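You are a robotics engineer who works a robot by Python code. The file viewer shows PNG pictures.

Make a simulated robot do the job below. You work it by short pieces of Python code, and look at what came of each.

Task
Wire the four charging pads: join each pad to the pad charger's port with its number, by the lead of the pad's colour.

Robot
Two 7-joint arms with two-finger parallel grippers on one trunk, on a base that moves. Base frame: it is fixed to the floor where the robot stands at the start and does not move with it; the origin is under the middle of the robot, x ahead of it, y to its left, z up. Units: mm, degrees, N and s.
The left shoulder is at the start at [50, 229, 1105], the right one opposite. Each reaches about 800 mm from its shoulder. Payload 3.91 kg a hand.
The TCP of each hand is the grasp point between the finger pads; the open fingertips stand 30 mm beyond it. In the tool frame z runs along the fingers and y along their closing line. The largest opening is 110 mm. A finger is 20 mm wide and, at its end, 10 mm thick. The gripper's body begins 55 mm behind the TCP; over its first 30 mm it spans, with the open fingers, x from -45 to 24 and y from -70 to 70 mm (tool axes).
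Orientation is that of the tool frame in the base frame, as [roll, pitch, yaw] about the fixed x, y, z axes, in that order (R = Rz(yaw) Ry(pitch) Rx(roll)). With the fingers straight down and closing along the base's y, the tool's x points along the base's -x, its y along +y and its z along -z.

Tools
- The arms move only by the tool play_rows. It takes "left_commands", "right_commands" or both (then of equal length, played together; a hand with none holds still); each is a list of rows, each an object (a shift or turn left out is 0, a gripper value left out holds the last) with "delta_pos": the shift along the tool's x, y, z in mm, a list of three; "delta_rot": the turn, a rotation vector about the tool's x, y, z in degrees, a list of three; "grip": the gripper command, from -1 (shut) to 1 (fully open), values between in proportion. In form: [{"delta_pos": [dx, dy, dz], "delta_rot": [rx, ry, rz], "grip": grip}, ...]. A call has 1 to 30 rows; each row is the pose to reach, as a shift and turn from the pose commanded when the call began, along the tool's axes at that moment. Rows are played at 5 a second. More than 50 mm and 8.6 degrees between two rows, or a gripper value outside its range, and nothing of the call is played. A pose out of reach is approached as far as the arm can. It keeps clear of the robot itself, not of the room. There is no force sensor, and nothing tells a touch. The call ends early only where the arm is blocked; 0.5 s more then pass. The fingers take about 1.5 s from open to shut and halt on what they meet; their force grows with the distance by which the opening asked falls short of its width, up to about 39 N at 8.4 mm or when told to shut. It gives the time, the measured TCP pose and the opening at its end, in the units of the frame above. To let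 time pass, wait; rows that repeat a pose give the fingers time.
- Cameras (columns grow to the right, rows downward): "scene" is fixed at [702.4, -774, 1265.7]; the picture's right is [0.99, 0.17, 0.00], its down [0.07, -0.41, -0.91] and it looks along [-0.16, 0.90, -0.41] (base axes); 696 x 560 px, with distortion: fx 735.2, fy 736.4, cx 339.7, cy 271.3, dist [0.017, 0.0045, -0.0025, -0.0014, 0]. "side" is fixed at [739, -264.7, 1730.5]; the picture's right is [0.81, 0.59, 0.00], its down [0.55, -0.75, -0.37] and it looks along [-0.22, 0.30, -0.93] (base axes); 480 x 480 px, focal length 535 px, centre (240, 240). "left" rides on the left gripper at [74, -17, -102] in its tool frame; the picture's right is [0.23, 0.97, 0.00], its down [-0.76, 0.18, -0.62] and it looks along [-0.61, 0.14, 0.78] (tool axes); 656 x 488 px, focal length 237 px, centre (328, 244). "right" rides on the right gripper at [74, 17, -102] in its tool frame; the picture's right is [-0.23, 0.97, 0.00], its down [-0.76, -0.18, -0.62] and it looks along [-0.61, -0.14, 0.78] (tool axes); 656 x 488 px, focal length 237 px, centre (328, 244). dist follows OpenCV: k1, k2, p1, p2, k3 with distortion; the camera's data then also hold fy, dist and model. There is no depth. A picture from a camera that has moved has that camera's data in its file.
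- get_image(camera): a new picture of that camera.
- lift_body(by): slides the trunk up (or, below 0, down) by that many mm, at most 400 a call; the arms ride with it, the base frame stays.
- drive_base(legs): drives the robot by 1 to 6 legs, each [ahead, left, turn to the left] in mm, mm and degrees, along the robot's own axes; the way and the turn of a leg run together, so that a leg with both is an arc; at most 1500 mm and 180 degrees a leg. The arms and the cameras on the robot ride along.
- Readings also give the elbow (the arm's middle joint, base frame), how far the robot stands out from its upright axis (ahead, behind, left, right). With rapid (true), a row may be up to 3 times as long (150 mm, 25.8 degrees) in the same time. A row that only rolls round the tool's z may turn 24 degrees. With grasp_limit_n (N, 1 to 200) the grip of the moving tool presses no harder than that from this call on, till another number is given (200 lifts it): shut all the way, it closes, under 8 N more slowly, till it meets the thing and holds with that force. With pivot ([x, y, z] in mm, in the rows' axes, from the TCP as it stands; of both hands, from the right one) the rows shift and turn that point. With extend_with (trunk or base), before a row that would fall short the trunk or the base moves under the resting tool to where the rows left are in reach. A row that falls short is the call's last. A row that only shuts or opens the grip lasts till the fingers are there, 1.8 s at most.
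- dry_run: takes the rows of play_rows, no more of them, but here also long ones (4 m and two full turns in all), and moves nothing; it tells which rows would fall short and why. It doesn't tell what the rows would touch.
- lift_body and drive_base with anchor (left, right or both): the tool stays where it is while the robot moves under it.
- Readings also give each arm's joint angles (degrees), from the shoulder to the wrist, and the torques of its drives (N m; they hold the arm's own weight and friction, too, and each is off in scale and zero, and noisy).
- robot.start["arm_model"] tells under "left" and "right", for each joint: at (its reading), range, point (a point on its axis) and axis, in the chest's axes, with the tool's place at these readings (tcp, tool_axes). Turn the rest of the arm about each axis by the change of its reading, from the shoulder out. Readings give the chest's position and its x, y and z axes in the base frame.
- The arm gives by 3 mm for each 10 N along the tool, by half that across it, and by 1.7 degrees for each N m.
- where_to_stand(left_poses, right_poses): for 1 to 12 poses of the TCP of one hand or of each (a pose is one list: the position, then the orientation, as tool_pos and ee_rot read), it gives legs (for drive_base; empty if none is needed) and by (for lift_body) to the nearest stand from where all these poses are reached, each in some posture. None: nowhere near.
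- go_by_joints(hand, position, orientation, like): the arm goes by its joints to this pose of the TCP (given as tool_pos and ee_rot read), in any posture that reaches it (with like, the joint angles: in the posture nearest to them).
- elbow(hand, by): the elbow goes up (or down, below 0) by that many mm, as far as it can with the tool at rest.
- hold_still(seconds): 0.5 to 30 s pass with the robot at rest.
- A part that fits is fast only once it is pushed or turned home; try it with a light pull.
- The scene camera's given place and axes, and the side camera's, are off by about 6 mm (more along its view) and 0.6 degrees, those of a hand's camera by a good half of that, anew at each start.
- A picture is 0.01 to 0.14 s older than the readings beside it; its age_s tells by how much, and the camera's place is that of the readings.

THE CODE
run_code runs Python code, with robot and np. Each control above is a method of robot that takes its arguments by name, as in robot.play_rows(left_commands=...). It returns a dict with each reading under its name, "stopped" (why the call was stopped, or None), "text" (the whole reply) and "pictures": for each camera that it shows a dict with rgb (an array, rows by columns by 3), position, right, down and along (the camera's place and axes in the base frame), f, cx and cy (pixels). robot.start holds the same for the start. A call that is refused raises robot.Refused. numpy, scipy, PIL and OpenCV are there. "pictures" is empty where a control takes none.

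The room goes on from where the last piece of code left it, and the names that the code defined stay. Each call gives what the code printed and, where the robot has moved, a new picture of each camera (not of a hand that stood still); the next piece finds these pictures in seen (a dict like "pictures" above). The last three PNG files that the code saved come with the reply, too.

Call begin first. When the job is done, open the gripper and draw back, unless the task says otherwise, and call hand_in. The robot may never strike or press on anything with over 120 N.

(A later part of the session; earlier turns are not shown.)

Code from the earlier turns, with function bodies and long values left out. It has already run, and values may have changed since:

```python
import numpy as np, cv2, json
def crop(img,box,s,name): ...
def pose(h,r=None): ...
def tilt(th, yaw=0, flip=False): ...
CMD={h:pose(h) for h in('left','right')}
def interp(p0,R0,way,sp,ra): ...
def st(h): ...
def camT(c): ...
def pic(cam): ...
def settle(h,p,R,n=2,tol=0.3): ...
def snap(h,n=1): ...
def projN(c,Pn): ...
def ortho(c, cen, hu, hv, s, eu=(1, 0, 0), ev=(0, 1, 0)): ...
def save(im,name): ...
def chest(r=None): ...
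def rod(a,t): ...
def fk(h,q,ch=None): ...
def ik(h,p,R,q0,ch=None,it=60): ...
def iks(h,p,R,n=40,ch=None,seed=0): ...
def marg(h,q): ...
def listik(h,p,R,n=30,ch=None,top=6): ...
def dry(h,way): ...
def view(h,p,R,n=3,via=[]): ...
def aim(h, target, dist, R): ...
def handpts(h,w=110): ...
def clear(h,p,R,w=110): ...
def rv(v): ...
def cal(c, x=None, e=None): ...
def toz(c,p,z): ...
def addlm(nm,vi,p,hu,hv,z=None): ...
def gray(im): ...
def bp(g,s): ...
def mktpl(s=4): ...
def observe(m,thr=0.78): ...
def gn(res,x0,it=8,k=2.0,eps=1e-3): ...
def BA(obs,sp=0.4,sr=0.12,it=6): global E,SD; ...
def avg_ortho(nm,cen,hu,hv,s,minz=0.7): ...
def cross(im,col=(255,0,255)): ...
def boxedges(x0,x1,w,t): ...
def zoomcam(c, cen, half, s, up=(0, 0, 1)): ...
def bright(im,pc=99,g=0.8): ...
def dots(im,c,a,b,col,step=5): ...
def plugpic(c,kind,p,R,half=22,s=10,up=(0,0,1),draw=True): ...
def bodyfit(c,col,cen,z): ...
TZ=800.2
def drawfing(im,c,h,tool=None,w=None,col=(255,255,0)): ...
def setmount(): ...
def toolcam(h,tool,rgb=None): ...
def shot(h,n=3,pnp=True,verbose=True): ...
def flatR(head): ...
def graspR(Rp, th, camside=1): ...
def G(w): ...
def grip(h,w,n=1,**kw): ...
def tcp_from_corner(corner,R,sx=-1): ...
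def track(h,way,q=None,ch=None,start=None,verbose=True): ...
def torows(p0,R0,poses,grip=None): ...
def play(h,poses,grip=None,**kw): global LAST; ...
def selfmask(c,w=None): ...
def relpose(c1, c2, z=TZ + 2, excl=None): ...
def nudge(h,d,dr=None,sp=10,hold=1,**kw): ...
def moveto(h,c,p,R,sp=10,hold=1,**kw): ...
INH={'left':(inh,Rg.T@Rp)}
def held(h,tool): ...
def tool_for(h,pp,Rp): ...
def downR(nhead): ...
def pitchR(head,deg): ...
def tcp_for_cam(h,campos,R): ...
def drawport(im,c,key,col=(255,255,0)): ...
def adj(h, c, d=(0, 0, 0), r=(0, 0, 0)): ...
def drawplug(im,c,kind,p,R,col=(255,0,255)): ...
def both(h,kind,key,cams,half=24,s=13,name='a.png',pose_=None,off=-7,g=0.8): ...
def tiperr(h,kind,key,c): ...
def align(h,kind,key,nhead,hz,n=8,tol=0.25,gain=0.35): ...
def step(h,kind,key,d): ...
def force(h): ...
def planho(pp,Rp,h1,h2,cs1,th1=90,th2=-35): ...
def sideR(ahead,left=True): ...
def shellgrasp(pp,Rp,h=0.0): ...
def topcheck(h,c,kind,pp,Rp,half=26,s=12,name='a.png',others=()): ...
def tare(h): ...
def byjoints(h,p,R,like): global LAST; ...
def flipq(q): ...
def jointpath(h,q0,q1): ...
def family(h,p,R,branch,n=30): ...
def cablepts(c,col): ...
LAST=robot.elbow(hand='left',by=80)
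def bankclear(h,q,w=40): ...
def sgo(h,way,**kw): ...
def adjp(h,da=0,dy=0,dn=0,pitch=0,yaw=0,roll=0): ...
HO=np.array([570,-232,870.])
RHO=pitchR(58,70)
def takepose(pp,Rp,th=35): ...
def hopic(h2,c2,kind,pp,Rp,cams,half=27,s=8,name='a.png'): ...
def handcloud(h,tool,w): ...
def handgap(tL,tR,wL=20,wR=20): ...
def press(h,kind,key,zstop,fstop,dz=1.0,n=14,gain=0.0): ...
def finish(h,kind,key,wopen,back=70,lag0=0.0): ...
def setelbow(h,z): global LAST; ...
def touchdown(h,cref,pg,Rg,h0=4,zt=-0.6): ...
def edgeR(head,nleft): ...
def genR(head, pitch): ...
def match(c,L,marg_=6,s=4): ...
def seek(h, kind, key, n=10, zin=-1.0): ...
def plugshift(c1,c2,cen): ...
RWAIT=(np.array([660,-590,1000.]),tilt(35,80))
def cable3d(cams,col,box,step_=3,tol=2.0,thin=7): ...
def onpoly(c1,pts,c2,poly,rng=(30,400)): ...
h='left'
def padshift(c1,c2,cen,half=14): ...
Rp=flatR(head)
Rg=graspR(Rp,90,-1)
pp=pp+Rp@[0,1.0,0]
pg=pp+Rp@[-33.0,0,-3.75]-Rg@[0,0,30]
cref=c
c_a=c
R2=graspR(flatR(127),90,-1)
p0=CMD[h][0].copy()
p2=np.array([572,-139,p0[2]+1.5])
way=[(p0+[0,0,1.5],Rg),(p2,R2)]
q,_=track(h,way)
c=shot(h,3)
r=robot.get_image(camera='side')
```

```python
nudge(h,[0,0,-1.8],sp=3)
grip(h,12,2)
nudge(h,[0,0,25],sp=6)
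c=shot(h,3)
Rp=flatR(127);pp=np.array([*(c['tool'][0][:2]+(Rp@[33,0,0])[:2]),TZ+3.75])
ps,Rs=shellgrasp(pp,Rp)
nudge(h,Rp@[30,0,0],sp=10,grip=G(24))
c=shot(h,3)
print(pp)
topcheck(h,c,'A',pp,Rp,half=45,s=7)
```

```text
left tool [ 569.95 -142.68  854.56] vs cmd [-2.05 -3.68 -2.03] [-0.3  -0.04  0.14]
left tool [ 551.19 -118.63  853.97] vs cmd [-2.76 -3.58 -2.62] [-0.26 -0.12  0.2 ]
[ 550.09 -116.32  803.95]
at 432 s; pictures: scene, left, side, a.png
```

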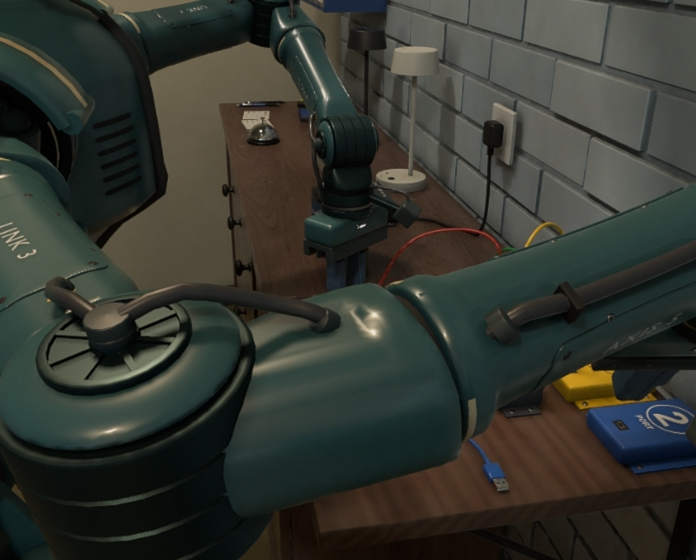

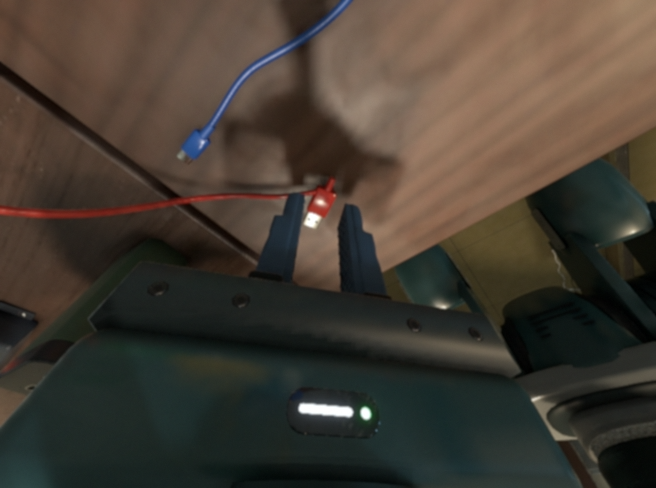

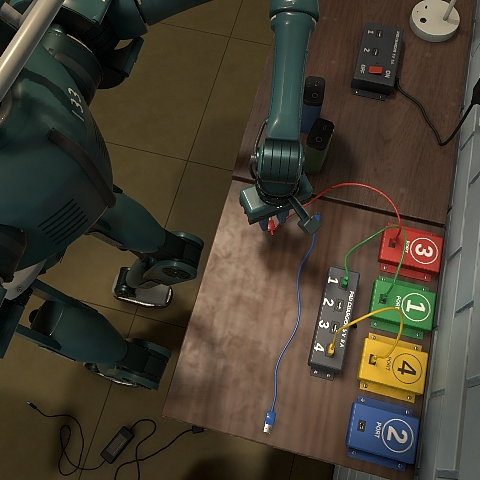

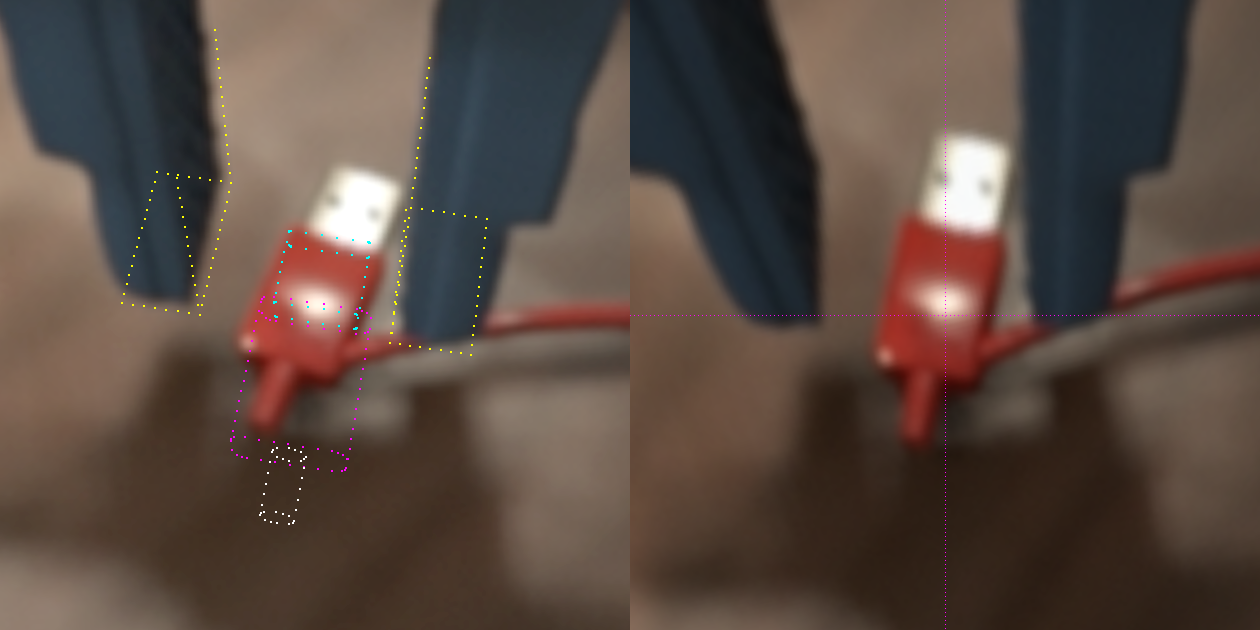

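```python
pp=pp+Rp@[11.0,-1.7,0];Rp=flatR(116.5)
ps,Rs=shellgrasp(pp,Rp)
print(ps)
q,_=track(h,[(ps+[0,0,22],Rs),(ps,Rs)]);print('bank',bankclear(h,q,24))
moveto(h,c,ps+[0,0,20],Rs,sp=6,grip=G(21))
c=shot(h,3);cref=c
topcheck(h,c,'A',pp,Rp,half=35,s=9)
```

```text
[539.79 -96.4  830.2 ]
   [ 104.   38. -122.  121.  -93.   64.   17.] e 0.0 elbow [ 476.  167. 1173.]
   [ 101.   37. -124.  119.  -96.   62.   18.] e 0.0 elbow [ 481.  163. 1161.]
  worst (23.25989639983132, array([ 104.,   38., -122.,  121.,  -93.,   64.,   17.]))
bank 32.95052052984203
left tool [539.66 -95.81 851.82] vs cmd [-2.89 -3.   -1.  ] [-0.31 -0.37  0.05]
at 434 s; pictures: scene, left, side, a.png
```

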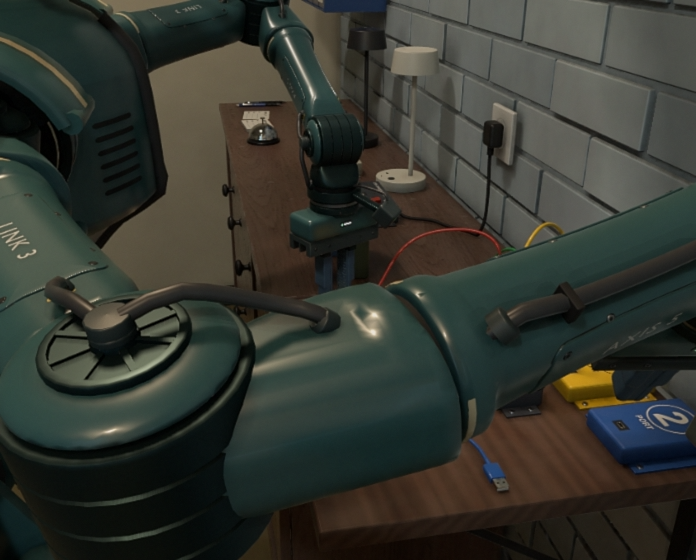

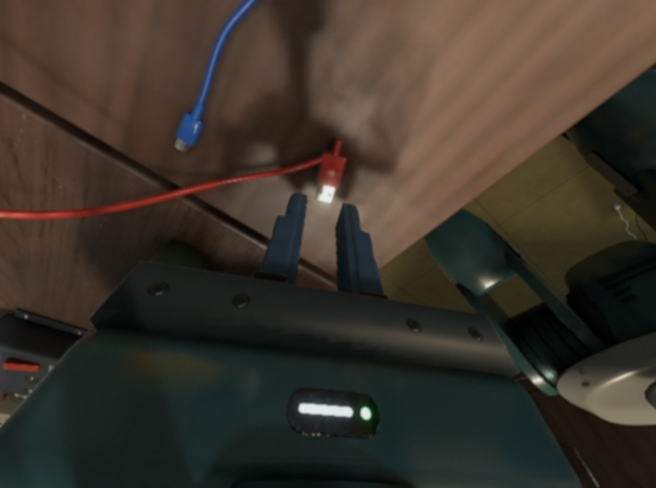

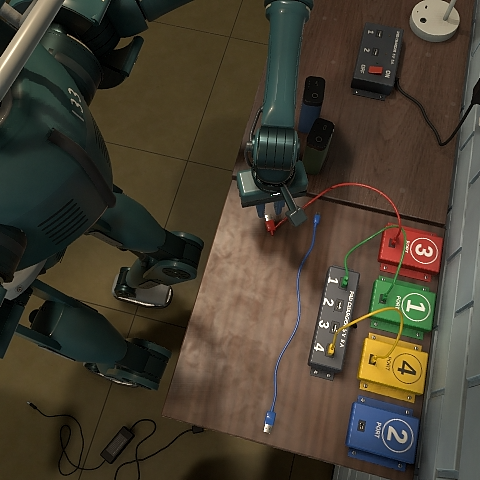

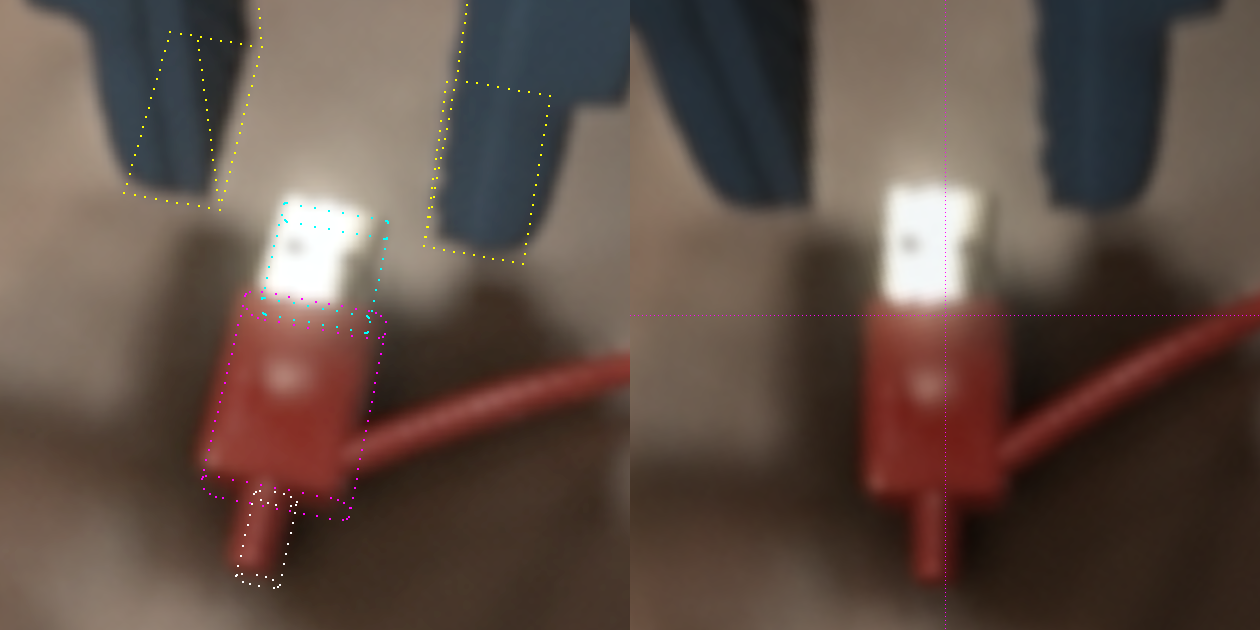

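```python
pp=pp+Rp@[0.6,1.0,0];Rp=flatR(116)
ps,Rs=shellgrasp(pp,Rp);ps=ps+Rp@[0.3,0,0]
moveto(h,c,ps+[0,0,10],Rs,sp=6)
c=relpose(cref,shot(h,2,verbose=False));print(c['tool'][0]-ps,c['n'])
nudge(h,np.r_[-0.5*(c['tool'][0]-ps)[:2],-(c['tool'][0]-ps)[2]+4],sp=4)
c=touchdown(h,cref,ps,Rs,None,-0.6)
topcheck(h,c,'A',pp,Rp,half=35,s=9)
```

```text
[1.61 0.61 8.53] 35
rel [-0.74  0.4   5.76] z 6.11 F [-0. -0. -0.] 35 0
rel [0.37 0.12 3.68] z 4.05 F [0.1 0.3 0.4] 35 0
rel [-0.26  0.1   3.21] z 3.54 F [ 0.3 -0.2 -1.3] 35 0
rel [-0.03  0.12  2.15] z 2.69 F [0.1 0.3 0.4] 35 0
rel [-1.19  0.17  1.3 ] z 1.82 F [-0.   0.4  0.9] 35 0
rel [0.09 0.01 2.51] z 2.81 F [0.1 0.2 0.5] 35 0
rel [-0.35  0.08 -0.76] z -0.33 F [-0.   0.1  0.2] 35 0
rel [-0.38 -0.2  -1.11] z -0.56 F [-0.1  0.6  2.6] 35 0
rel [-0.5  -0.29 -1.28] z -0.63 F [-0.1  2.4  4.7] 35 0
at 439 s; pictures: scene, left, side, a.png
```

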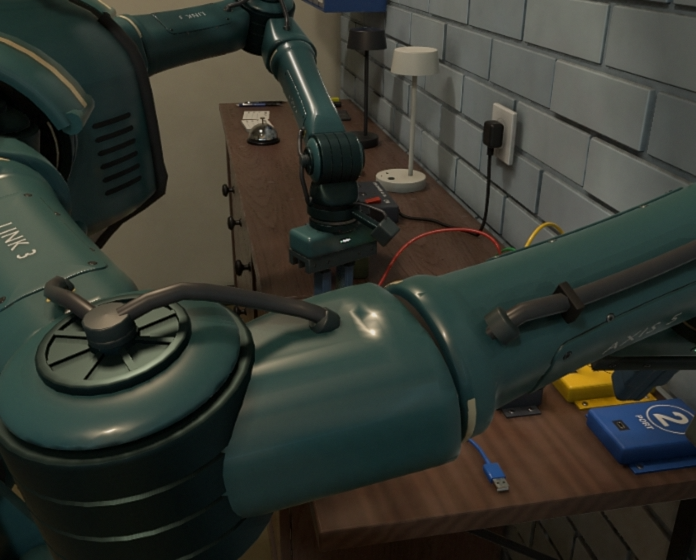

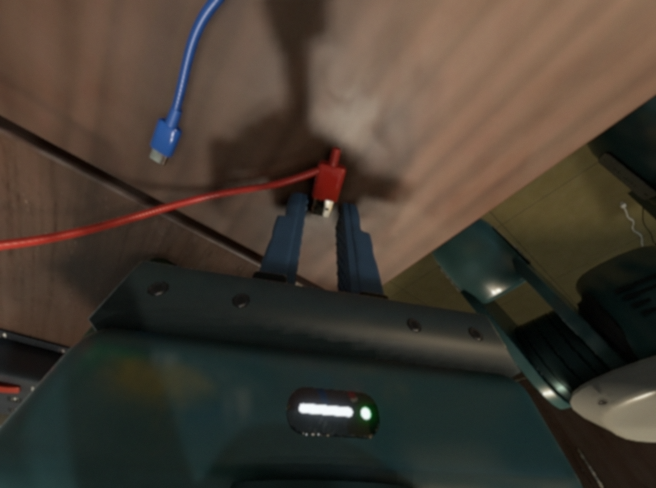

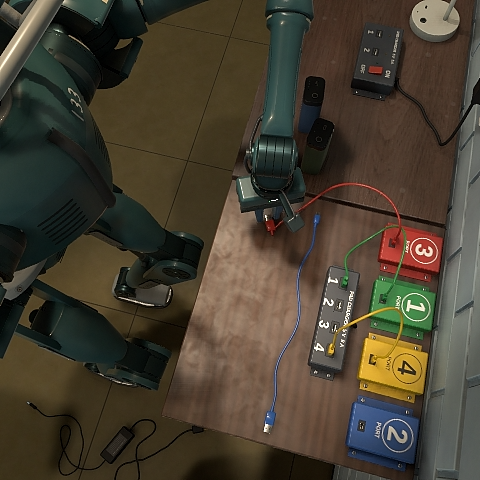

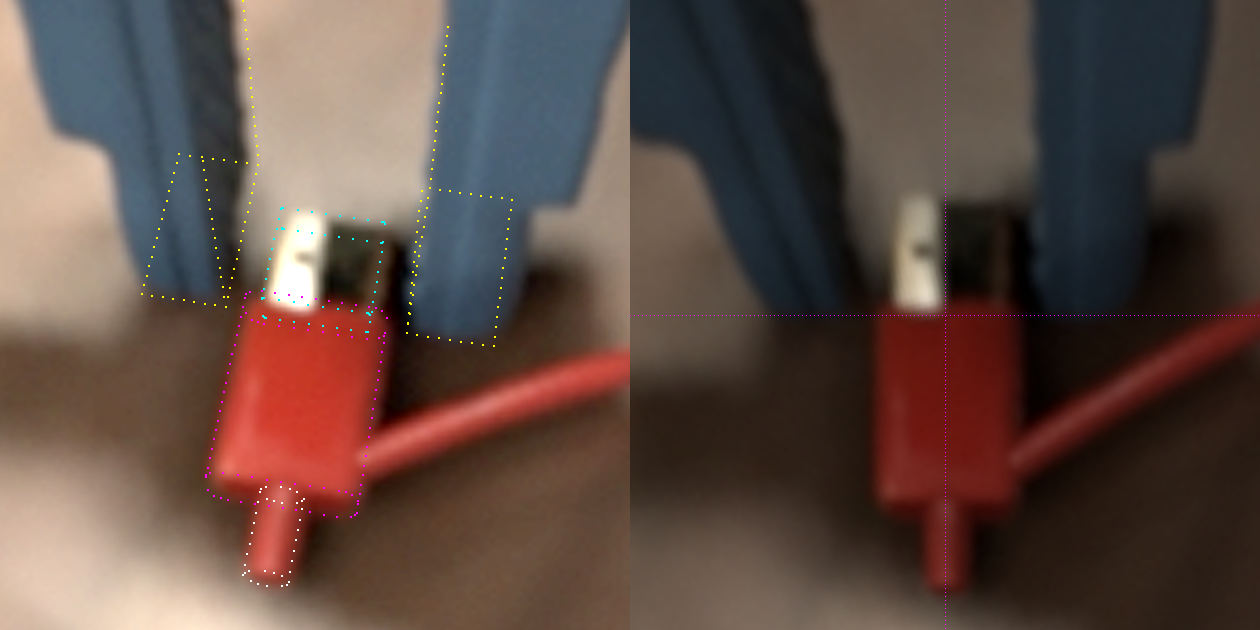

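```python
nudge(h,[0,0,1.6]);print(force(h))
grip(h,15,1);grip(h,0,2);print('w',LAST[h+'_width'])
c=relpose(cref,shot(h,2,verbose=False));print(c['tool'][0]-ps)
pt,Rt=c['tool'];ppm=pp.copy();ppm[2]=TZ+3.75-1.0
INH[h]=(Rt.T@(ppm-pt),Rs.T@Rp);INH[h][0][1]=0.2;print(INH[h])
nudge(h,[0,0,25],sp=6)
c=shot(h,3)
both(h,'A',None,[c],half=30,s=9)
```

```text
[0.33 0.96 0.5 ]
w 11.2
[ 0.07  0.06 -3.98]
(array([12.27,  0.2 , 22.94]), array([[-1., -0., -0.],
       [ 0.,  1.,  0.],
       [ 0., -0., -1.]]))
left tool [540.55 -96.71 855.49] vs cmd [-0.86 -3.16 -0.38] [-0.18 -0.1  -0.07]
at 443 s; pictures: scene, left, side, a.png
```

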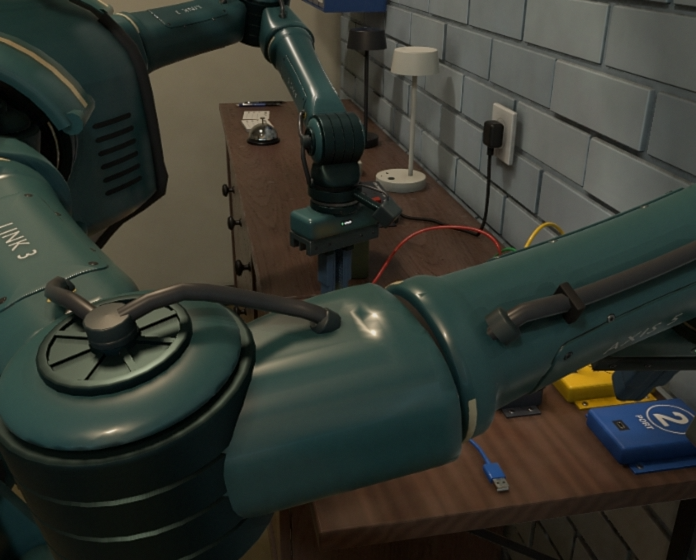

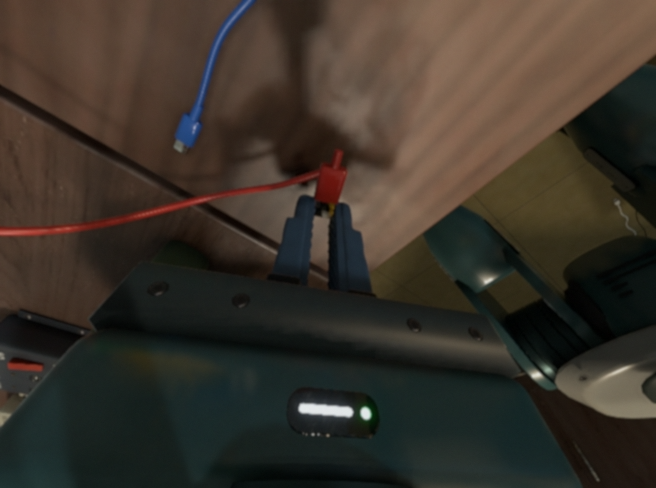

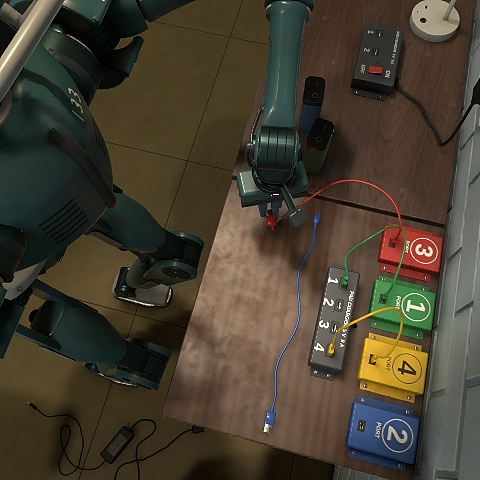

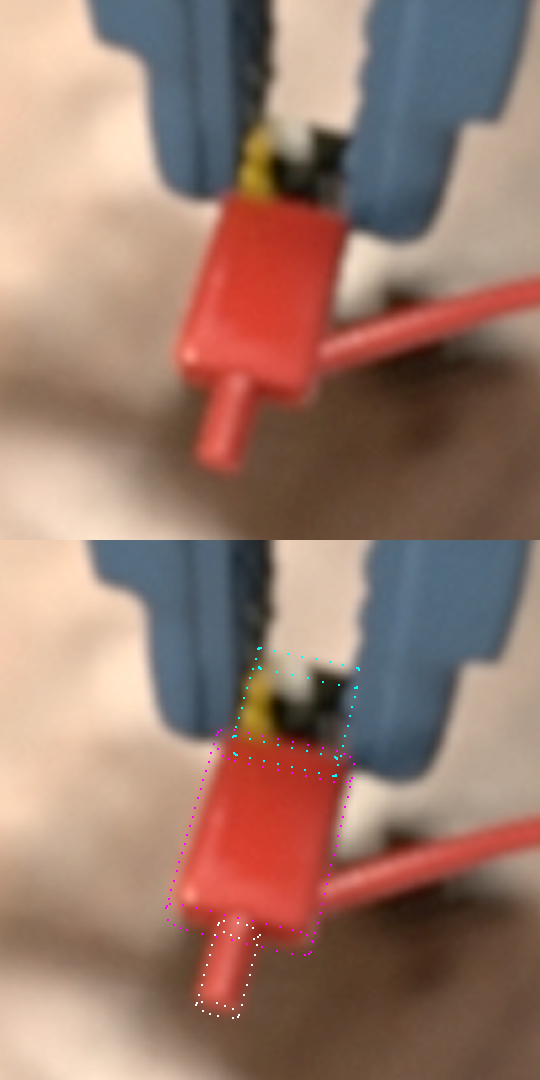

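```python
INH[h]=(np.array([11.7,0.2,25.9]),INH[h][1])
both(h,'A',None,[c],half=30,s=9)
print(HO,RHO.round(2),RWAIT[0])
way=[tool_for(h,(550,-150,865),pitchR(110,5)),tool_for(h,(560,-215,875),pitchR(90,40)),tool_for(h,(570,-232,870),pitchR(62,70))]
q=np.array(LAST['left_joint angles']);s=pose(h)
for w in way:
    q,_=track(h,[w],q,start=s);s=w;print(' bank',bankclear(h,q,20),clear(h,*w,20))
st('right')
```

```text
[ 570. -232.  870.] [[ 0.18 -0.85  0.5 ]
 [ 0.29  0.53  0.8 ]
 [-0.94  0.    0.34]] [ 660. -590. 1000.]
   [ 105.   36. -116.  121.  -89.   64.   13.] e 0.0 elbow [ 482.  155. 1184.]
  worst (23.1846140559214, array([ 104.,   37., -118.,  121.,  -90.,   65.,   15.]))
 bank 80.37057710639513 wall 254, low(body) z 941, low(tips) z 859
   [  90.   47. -107.  117.  -80.   37.  -29.] e 0.0 elbow [ 454.  201. 1116.]
  worst (22.688481484444424, array([ 102.,   40., -114.,  121.,  -90.,   55.,    3.]))
 bank 97.49378950896417 wall 242, low(body) z 901, low(tips) z 858
   [ 64.  36. -85.  83. -36.  66. -96.] e 0.0 elbow [ 462.  157. 1009.]
  worst (31.137283480201276, array([  85.,   47., -104.,  113.,  -69.,   38.,  -45.]))
 bank -6.736871713840166 wall 155, low(body) z 844, low(tips) z 848
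right p [ 660.15 -588.94  998.4 ] err [ 0.15  1.06 -1.6 ] rot err [ 0.1  -0.02 -0.1 ] w 0.0 q [79.4, 68.6, -70.4, 84.3, 117.0, -84.3, -64.7] elb [ 347.1  -749.93 1106.8 ]
at 443 s; pictures: a.png
```

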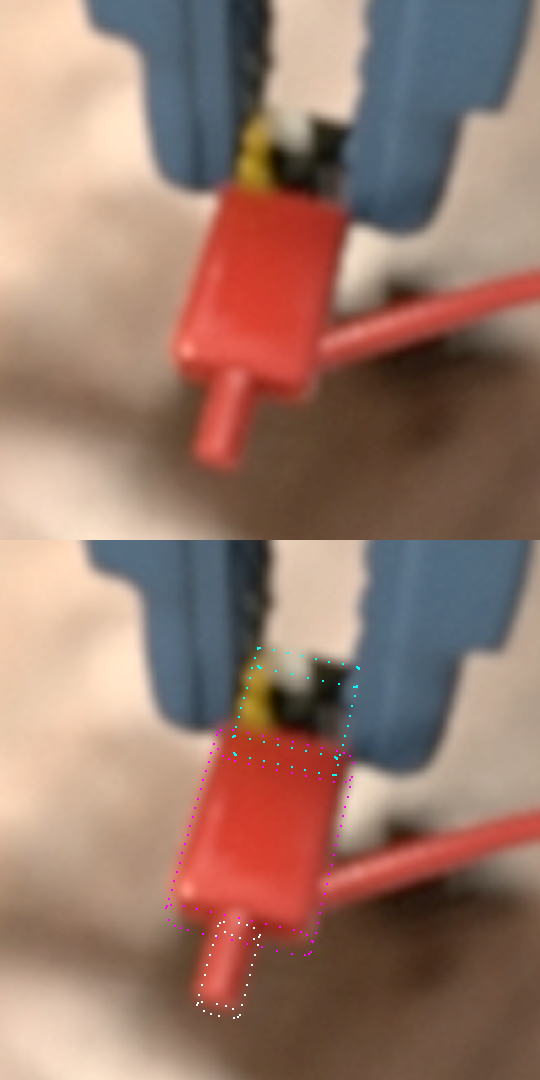

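```python
adjp(h,da=0.5)
way=[tool_for(h,(548,-150,868),pitchR(110,5)),tool_for(h,(552,-215,885),pitchR(90,40))]
sgo(h,way,sp=15,ra=6)
setelbow(h,1200)
HO2=np.array([552,-235,885.]);RHO2=pitchR(62,70)
w=tool_for(h,HO2,RHO2)
q,_=track(h,[w]);print(' bank',bankclear(h,q,20),clear(h,*w,20))
tp=takepose(HO2,RHO2)
for q in family('right',*tp,-1): print(q.round(0),round(marg('right',q)),fk('right',q)[2][3].round(0))
print(clear('right',*tp,26),handgap(w,tp))
```

```text
left p [ 552.01 -186.96  896.9 ] err [-0.19  2.82 -0.74] rot err [ 0.   -0.15  0.43] w 11.2 q [90.0, 48.0, -106.8, 119.8, -81.4, 37.8, -26.3] elb [ 446.89  206.46 1119.7 ]
   [ 64.  39. -86.  89. -37.  63. -94.] e 0.0 elbow [ 456.  167. 1017.]
  worst (28.248730846523657, array([  85.,   48., -104.,  116.,  -70.,   38.,  -42.]))
 bank 6.417009709606198 wall 173, low(body) z 860, low(tips) z 864
[  2.  -2. -16. 134.  36. -92. -31.] 10 [ 251. -452.  817.]
[ 13.  23. -31. 134.  44. -73.  -9.] 10 [ 302. -581.  849.]
[ 30.  40. -51. 134.  45. -57.   9.] 10 [ 355. -657.  920.]
[ 37.  44. -58. 134.  45. -53.  14.] 10 [ 369. -670.  944.]
[ 47.  47. -69. 134.  43. -47.  22.] 10 [ 388. -684.  979.]
[ 61.  49. -84. 134.  39. -41.  32.] 10 [ 409. -691. 1022.]
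[ 70.  50. -94. 134.  35. -37.  40.] 10 [ 422. -692. 1052.]
[  80.   49. -104.  134.   30.  -34.   50.] 10 [ 434. -689. 1082.]
[  87.   47. -112.  134.   25.  -31.   59.] 10 [ 443. -683. 1107.]
[ 103.   40. -129.  134.    6.  -27.   86.] 10 [ 463. -657. 1169.]
[ 115.   29. -143.  134.  -17.  -29.  119.] 4 [ 476. -611. 1230.]
wall 280, low(body) z 877, low(tips) z 886 0.47717895066188376
at 447 s; pictures: scene, left, side
```

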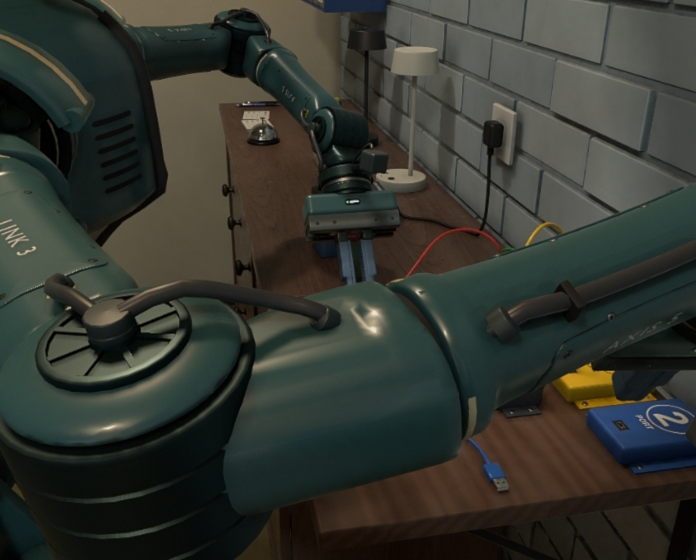

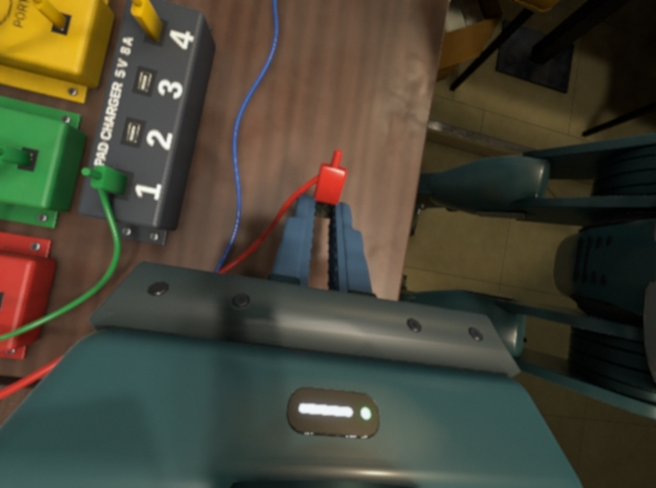

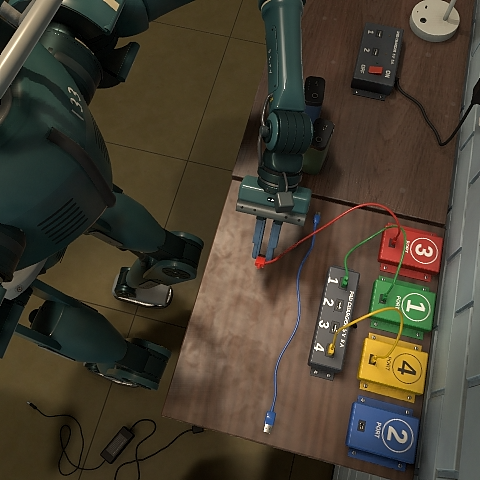

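```python
print(LAST['text'][:400])
HO2=np.array([562,-235,890.]);RHO2=pitchR(58,68)
w=tool_for(h,HO2,RHO2)
for q in family('left',*w,1): print(q.round(0),round(marg('left',q)),fk('left',q)[2][3].round(0),round(bankclear('left',q,20)))
print('now')
for q in family('left',*pose(h),1): print(q.round(0),round(marg('left',q)),fk('left',q)[2][3].round(0),round(bankclear('left',q,20)))
q,_=track(h,[w]);print(' bank',bankclear(h,q,20),clear(h,*w,20))
```

```text
time_s: 446.7
left_tool_pos: [582.3, 24.3, 896.9]
left_ee_rot: [-179.8, -40.0, -68.6]
left_width: 11.2
left_joint angles: [90.0, 48.0, -106.8, 119.8, -81.4, 37.8, -26.3]
left_joint torques: [11.06, 0.89, 5.03, 1.44, 0.24, -0.68, 0.1]
left_elbow: [342.6, 353.5, 1119.7]
right_tool_pos: [827.9, -311.7, 998.4]
right_ee_rot: [180.0, 35.1, -79.0]
right_width: 0.0
right_joint angles: [79.2, 68.6, -70.4, 
[ 36.  19. -34.  84. -76.  96. -76.] 19 [413.  80. 896.] -16
[ 42.  25. -45.  84. -68.  89. -78.] 26 [426. 109. 922.] -14
[ 47.  30. -55.  85. -60.  82. -81.] 33 [438. 128. 946.] -6
[ 53.  33. -65.  84. -53.  77. -85.] 38 [449. 141. 971.] 3
[ 59.  34. -75.  85. -46.  73. -89.] 42 [458. 149. 995.] 12
[ 68.  36. -88.  85. -36.  68. -95.] 47 [ 471.  153. 1028.] 21
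[  75.   35.  -98.   85.  -28.   65. -100.] 49 [ 481.  152. 1054.] 27
[  81.   34. -107.   85.  -20.   63. -105.] 40 [ 489.  147. 1077.] 33
[  92.   29. -126.   85.   -2.   61. -118.] 21 [ 505.  126. 1127.] 46
[ 101.   21. -142.   85.   17.   62. -131.] 5 [ 516.   90. 1169.] 53
now
[  20.   10.  -17.  120. -122.  108.  -41.] 7 [349.  40. 846.] 78
[  27.   26.  -30.  120. -112.   93.  -33.] 22 [371. 115. 882.] 73
[  35.   35.  -41.  120. -105.   81.  -29.] 24 [388. 158. 921.] 67
[ 54.  46. -65. 120. -96.  63. -26.] 24 [ 416.  201. 1000.] 82
[ 68.  49. -82. 120. -91.  53. -25.] 24 [ 430.  211. 1048.] 99
[ 78.  49. -92. 120. -87.  46. -25.] 24 [ 438.  212. 1079.] 103
[ 102.   44. -121.  120.  -73.   29.  -30.] 24 [ 457.  194. 1164.] 104
[ 112.   38. -134.  120.  -58.   20.  -40.] 13 [ 465.  170. 1209.] 104
   [ 67.  36. -86.  85. -37.  69. -94.] e 0.0 elbow [ 470.  153. 1025.]
  worst (28.97144683200426, array([  86.,   48., -103.,  115.,  -70.,   39.,  -43.]))
 bank 20.136899888732486 wall 152, low(body) z 868, low(tips) z 869
at 447 s; pictures: none, as the robot has not moved
```

```python
print(LAST['text'][-700:])
w1=tool_for(h,(558,-228,890),pitchR(70,58))
sgo(h,[w1],sp=12,ra=5);st(h)
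setelbow(h,1130)
print(bankclear(h,np.array(LAST['left_joint angles']),20))
sgo(h,[w],sp=12,ra=5);st(h)
print(bankclear(h,np.array(LAST['left_joint angles']),20))
c=shot(h,3)
both(h,'A',None,[c],half=40,s=7)
```

```text
-40.0, -68.6]
left_width: 11.2
left_joint angles: [90.0, 48.0, -106.8, 119.8, -81.4, 37.8, -26.3]
left_joint torques: [11.06, 0.89, 5.03, 1.44, 0.24, -0.68, 0.1]
left_elbow: [342.6, 353.5, 1119.7]
right_tool_pos: [827.9, -311.7, 998.4]
right_ee_rot: [180.0, 35.1, -79.0]
right_width: 0.0
right_joint angles: [79.2, 68.6, -70.4, 84.3, 116.9, -84.1, -64.8]
right_joint torques: [11.56, 1.61, 6.27, 0.14, 0.48, 0.22, -0.03]
right_elbow: [592.7, -572.9, 1108.1]
trunk travel left (down, up): [-345.0, 158.0]
robot x, y, heading: [245.8, -155.1, 20.6]
stands out: [543.0, 295.0, 512.0, 571.0]
chest position: [246.7, -159.4, 1126.2]
chest axes: [[0.936, 0.352, 0.0], [-0.352, 0.936, 0.0], [0.0, 0.0, 1.0]]
left p [ 567.28 -204.32  895.1 ] err [-0.45 -2.47  0.87] rot err [ 0.13  0.35 -0.09] w 11.2 q [71.6, 43.6, -89.8, 100.5, -48.6, 52.4, -76.4] elb [ 456.66  190.69 1052.8 ]
left p [ 567.09 -204.25  895.3 ] err [-0.64 -2.39  1.07] rot err [ 0.11  0.3  -0.41] w 11.2 q [84.4, 42.1, -106.7, 100.3, -34.4, 46.4, -86.3] elb [ 468.41  182.51 1096.3 ]
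56.65414116126402
left p [ 578.64 -209.88  889.2 ] err [ 1.52  1.3  -0.12] rot err [-0.31 -0.11  0.25] w 11.2 q [75.8, 35.2, -99.4, 84.5, -26.4, 64.6, -101.0] elb [ 481.73  151.75 1059.4 ]
28.632621007064103
left pnp n 6 med px 0.03 corr [-0.91 -0.76  0.61 -0.03  0.02 -0.04] sd [0.13 0.13 0.23]
left tool [ 577.67 -211.49  889.58] vs cmd [ 0.55 -0.31  0.27] [-0.33 -0.12  0.21]
at 454 s; pictures: scene, left, side, a.png
```

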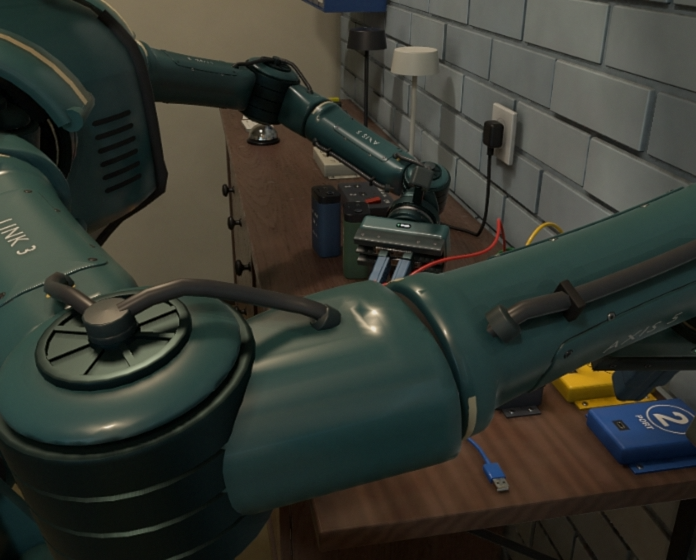

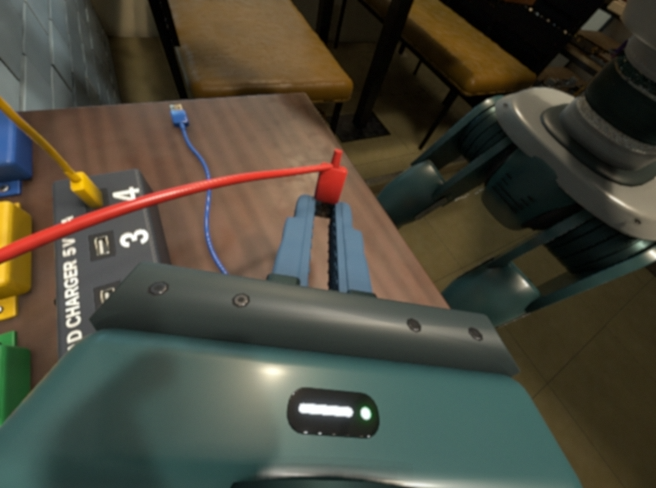

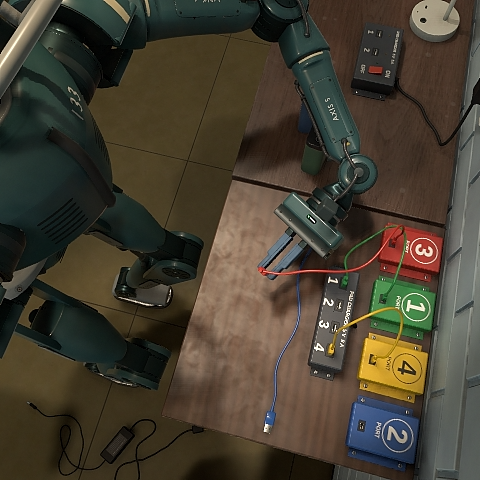

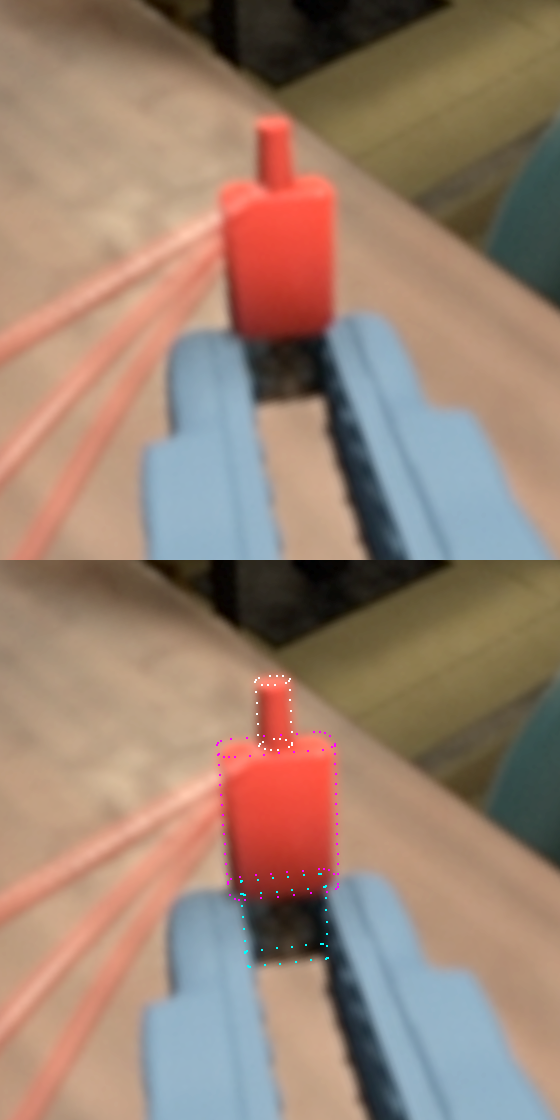

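```python
LAST=robot.hold_still(seconds=2)
cL=shot(h,3);cS=shot('side',3) if False else None
both(h,'A',None,[cL],half=60,s=5)
r=robot.get_image(camera='side');crop(r['pictures']['side']['rgb'],(230,170,430,370),4,'b.png')
```

```text
left pnp n 6 med px 0.02 corr [-0.68 -0.72  0.54 -0.07 -0.01 -0.03] sd [0.12 0.13 0.23]
left tool [ 577.81 -211.17  889.38] vs cmd [0.69 0.01 0.07] [-0.28 -0.11  0.21]
at 457 s; pictures: scene, side, a.png, b.png
```

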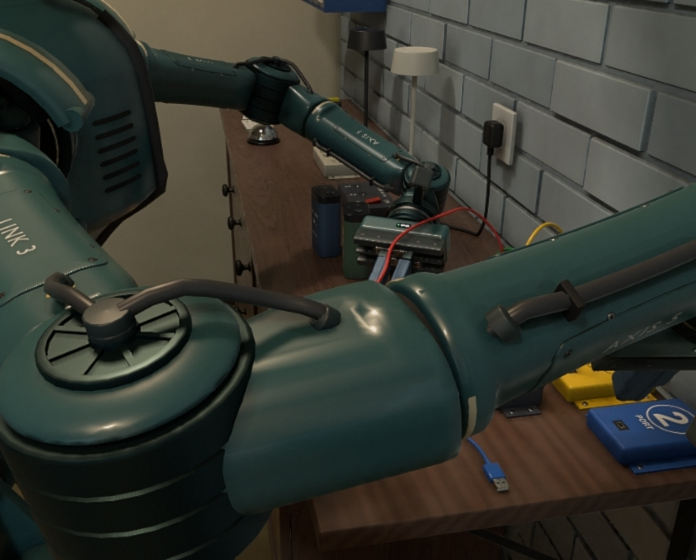

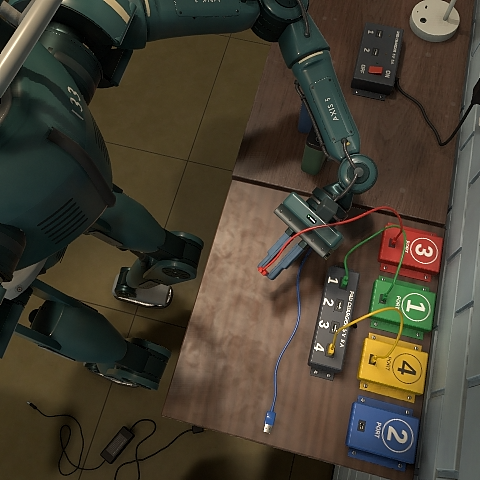

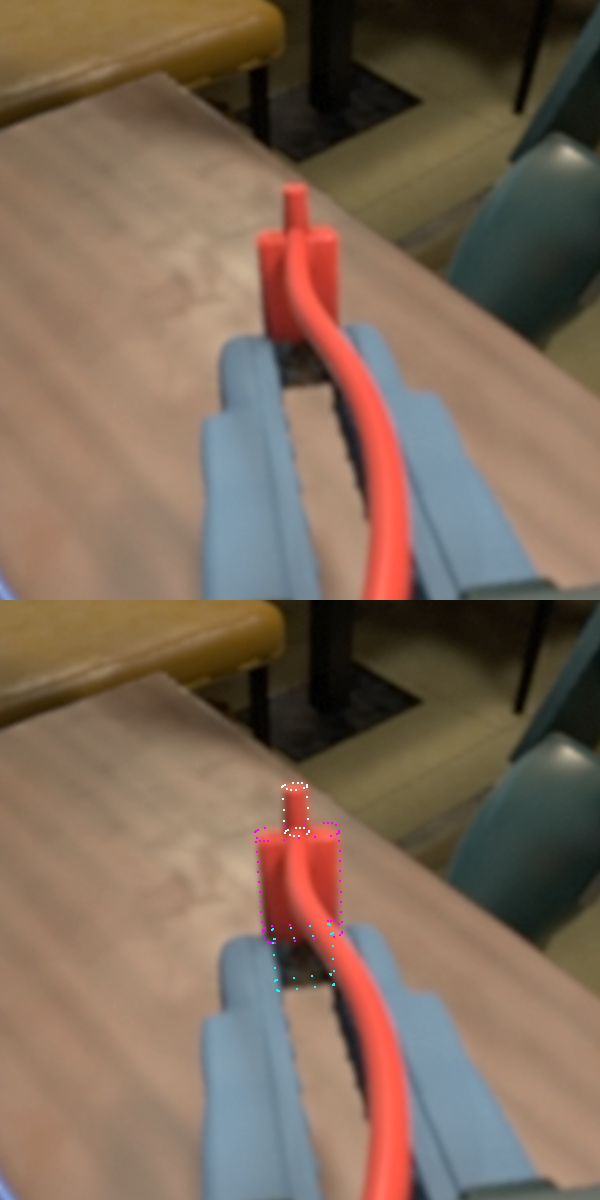

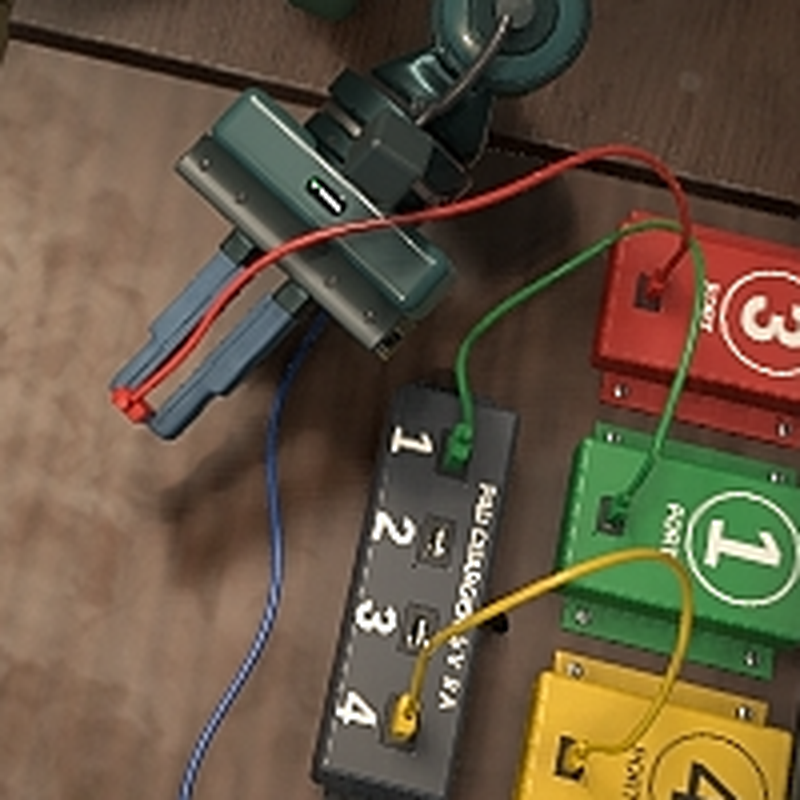

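```python
pp,Rp=held('left',cL['tool']);print(pp,Rp.round(2))
tp,tR=takepose(pp,Rp)
pre=tp+tR@[0,0,-45]
way=[((600,-460,1010),tilt(38,70)),(pre+[0,-30,10],tR),(pre,tR)]
print(tR.round(2),tilt(35,80).round(2))
q,_=track('right',way+[(tp,tR)])
print([round(handgap(cL['tool'],w,11,28)) for w in way])
```

```text
[ 562.77 -235.04  890.15] [[ 0.2  -0.85  0.49]
 [ 0.31  0.53  0.79]
 [-0.93 -0.    0.37]]
[[-0.29 -0.85  0.44]
 [-0.47  0.53  0.71]
 [-0.84 -0.   -0.55]] [[-0.14 -0.98  0.1 ]
 [-0.81  0.17  0.56]
 [-0.57  0.   -0.82]]
   [ 79.  73. -71. 116. 109. -65. -30.] e 0.0 elbow [ 329. -757. 1113.]
   [ 62.  65. -79. 142.  46. -37.  30.] e 0.0 elbow [ 350. -741. 1061.]
   [ 59.  58. -79. 141.  39. -42.  35.] e 0.0 elbow [ 378. -719. 1037.]
   [ 57.  49. -80. 134.  34. -43.  36.] e 0.0 elbow [ 405. -688. 1011.]
  worst (1.6019555442800595, array([ 62.,  65., -79., 142.,  46., -37.,  30.]))
[206, 70, 44]
at 457 s; pictures: none, as the robot has not moved
```

```python
pre=tp+tR@[0,0,-30]
way=[((630,-460,990),tilt(42,72)),(pre+[18,-55,5],tR),(pre,tR)]
q,m=track('right',way+[(tp,tR)])
print([round(handgap(cL['tool'],w,11,28)) for w in way])
if m>3:
    sgo('right',way,sp=25,grip=G(27));st('right')
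    cR=shot('right',3);cL=shot('left',3)
    pp,Rp=held('left',cL['tool'])
    hopic('right',cR,'A',pp,Rp,[cL,cR],half=35,s=8)
```

```text
[ 76.  69. -72. 109. 112. -61. -39.] e 0.0 elbow [ 344. -750. 1102.]
   [ 62.  66. -80. 137.  52. -32.  21.] e 0.0 elbow [ 346. -743. 1062.]
   [ 57.  54. -78. 139.  37. -43.  35.] e 0.0 elbow [ 386. -708. 1024.]
   [ 56.  49. -79. 134.  34. -43.  35.] e 0.0 elbow [ 403. -688. 1007.]
  worst (5.184041219828089, array([ 57.,  54., -78., 139.,  37., -43.,  35.]))
[200, 62, 30]
right p [ 534.81 -280.97  933.4 ] err [ 0.02 -1.13  1.76] rot err [ 0.17 -0.07  0.06] w 27.1 q [56.4, 54.6, -76.6, 139.2, 38.6, -43.4, 33.6] elb [ 383.3  -711.38 1020.1 ]
right pnp n 2 med px 0.03 corr [-0.49  0.    0.5   0.01 -0.01  0.01] sd [0.36 0.22 0.24]
right tool [ 534.63 -281.54  933.65] vs cmd [-0.17 -1.7   2.01] [ 0.1  -0.08  0.08]
left pnp n 6 med px 0.03 corr [-0.61 -0.66  0.49 -0.07 -0.01 -0.03] sd [0.12 0.13 0.23]
left tool [ 577.8  -211.28  889.42] vs cmd [ 0.68 -0.1   0.1 ] [-0.27 -0.11  0.21]
at 460 s; pictures: scene, right, side, a.png
```

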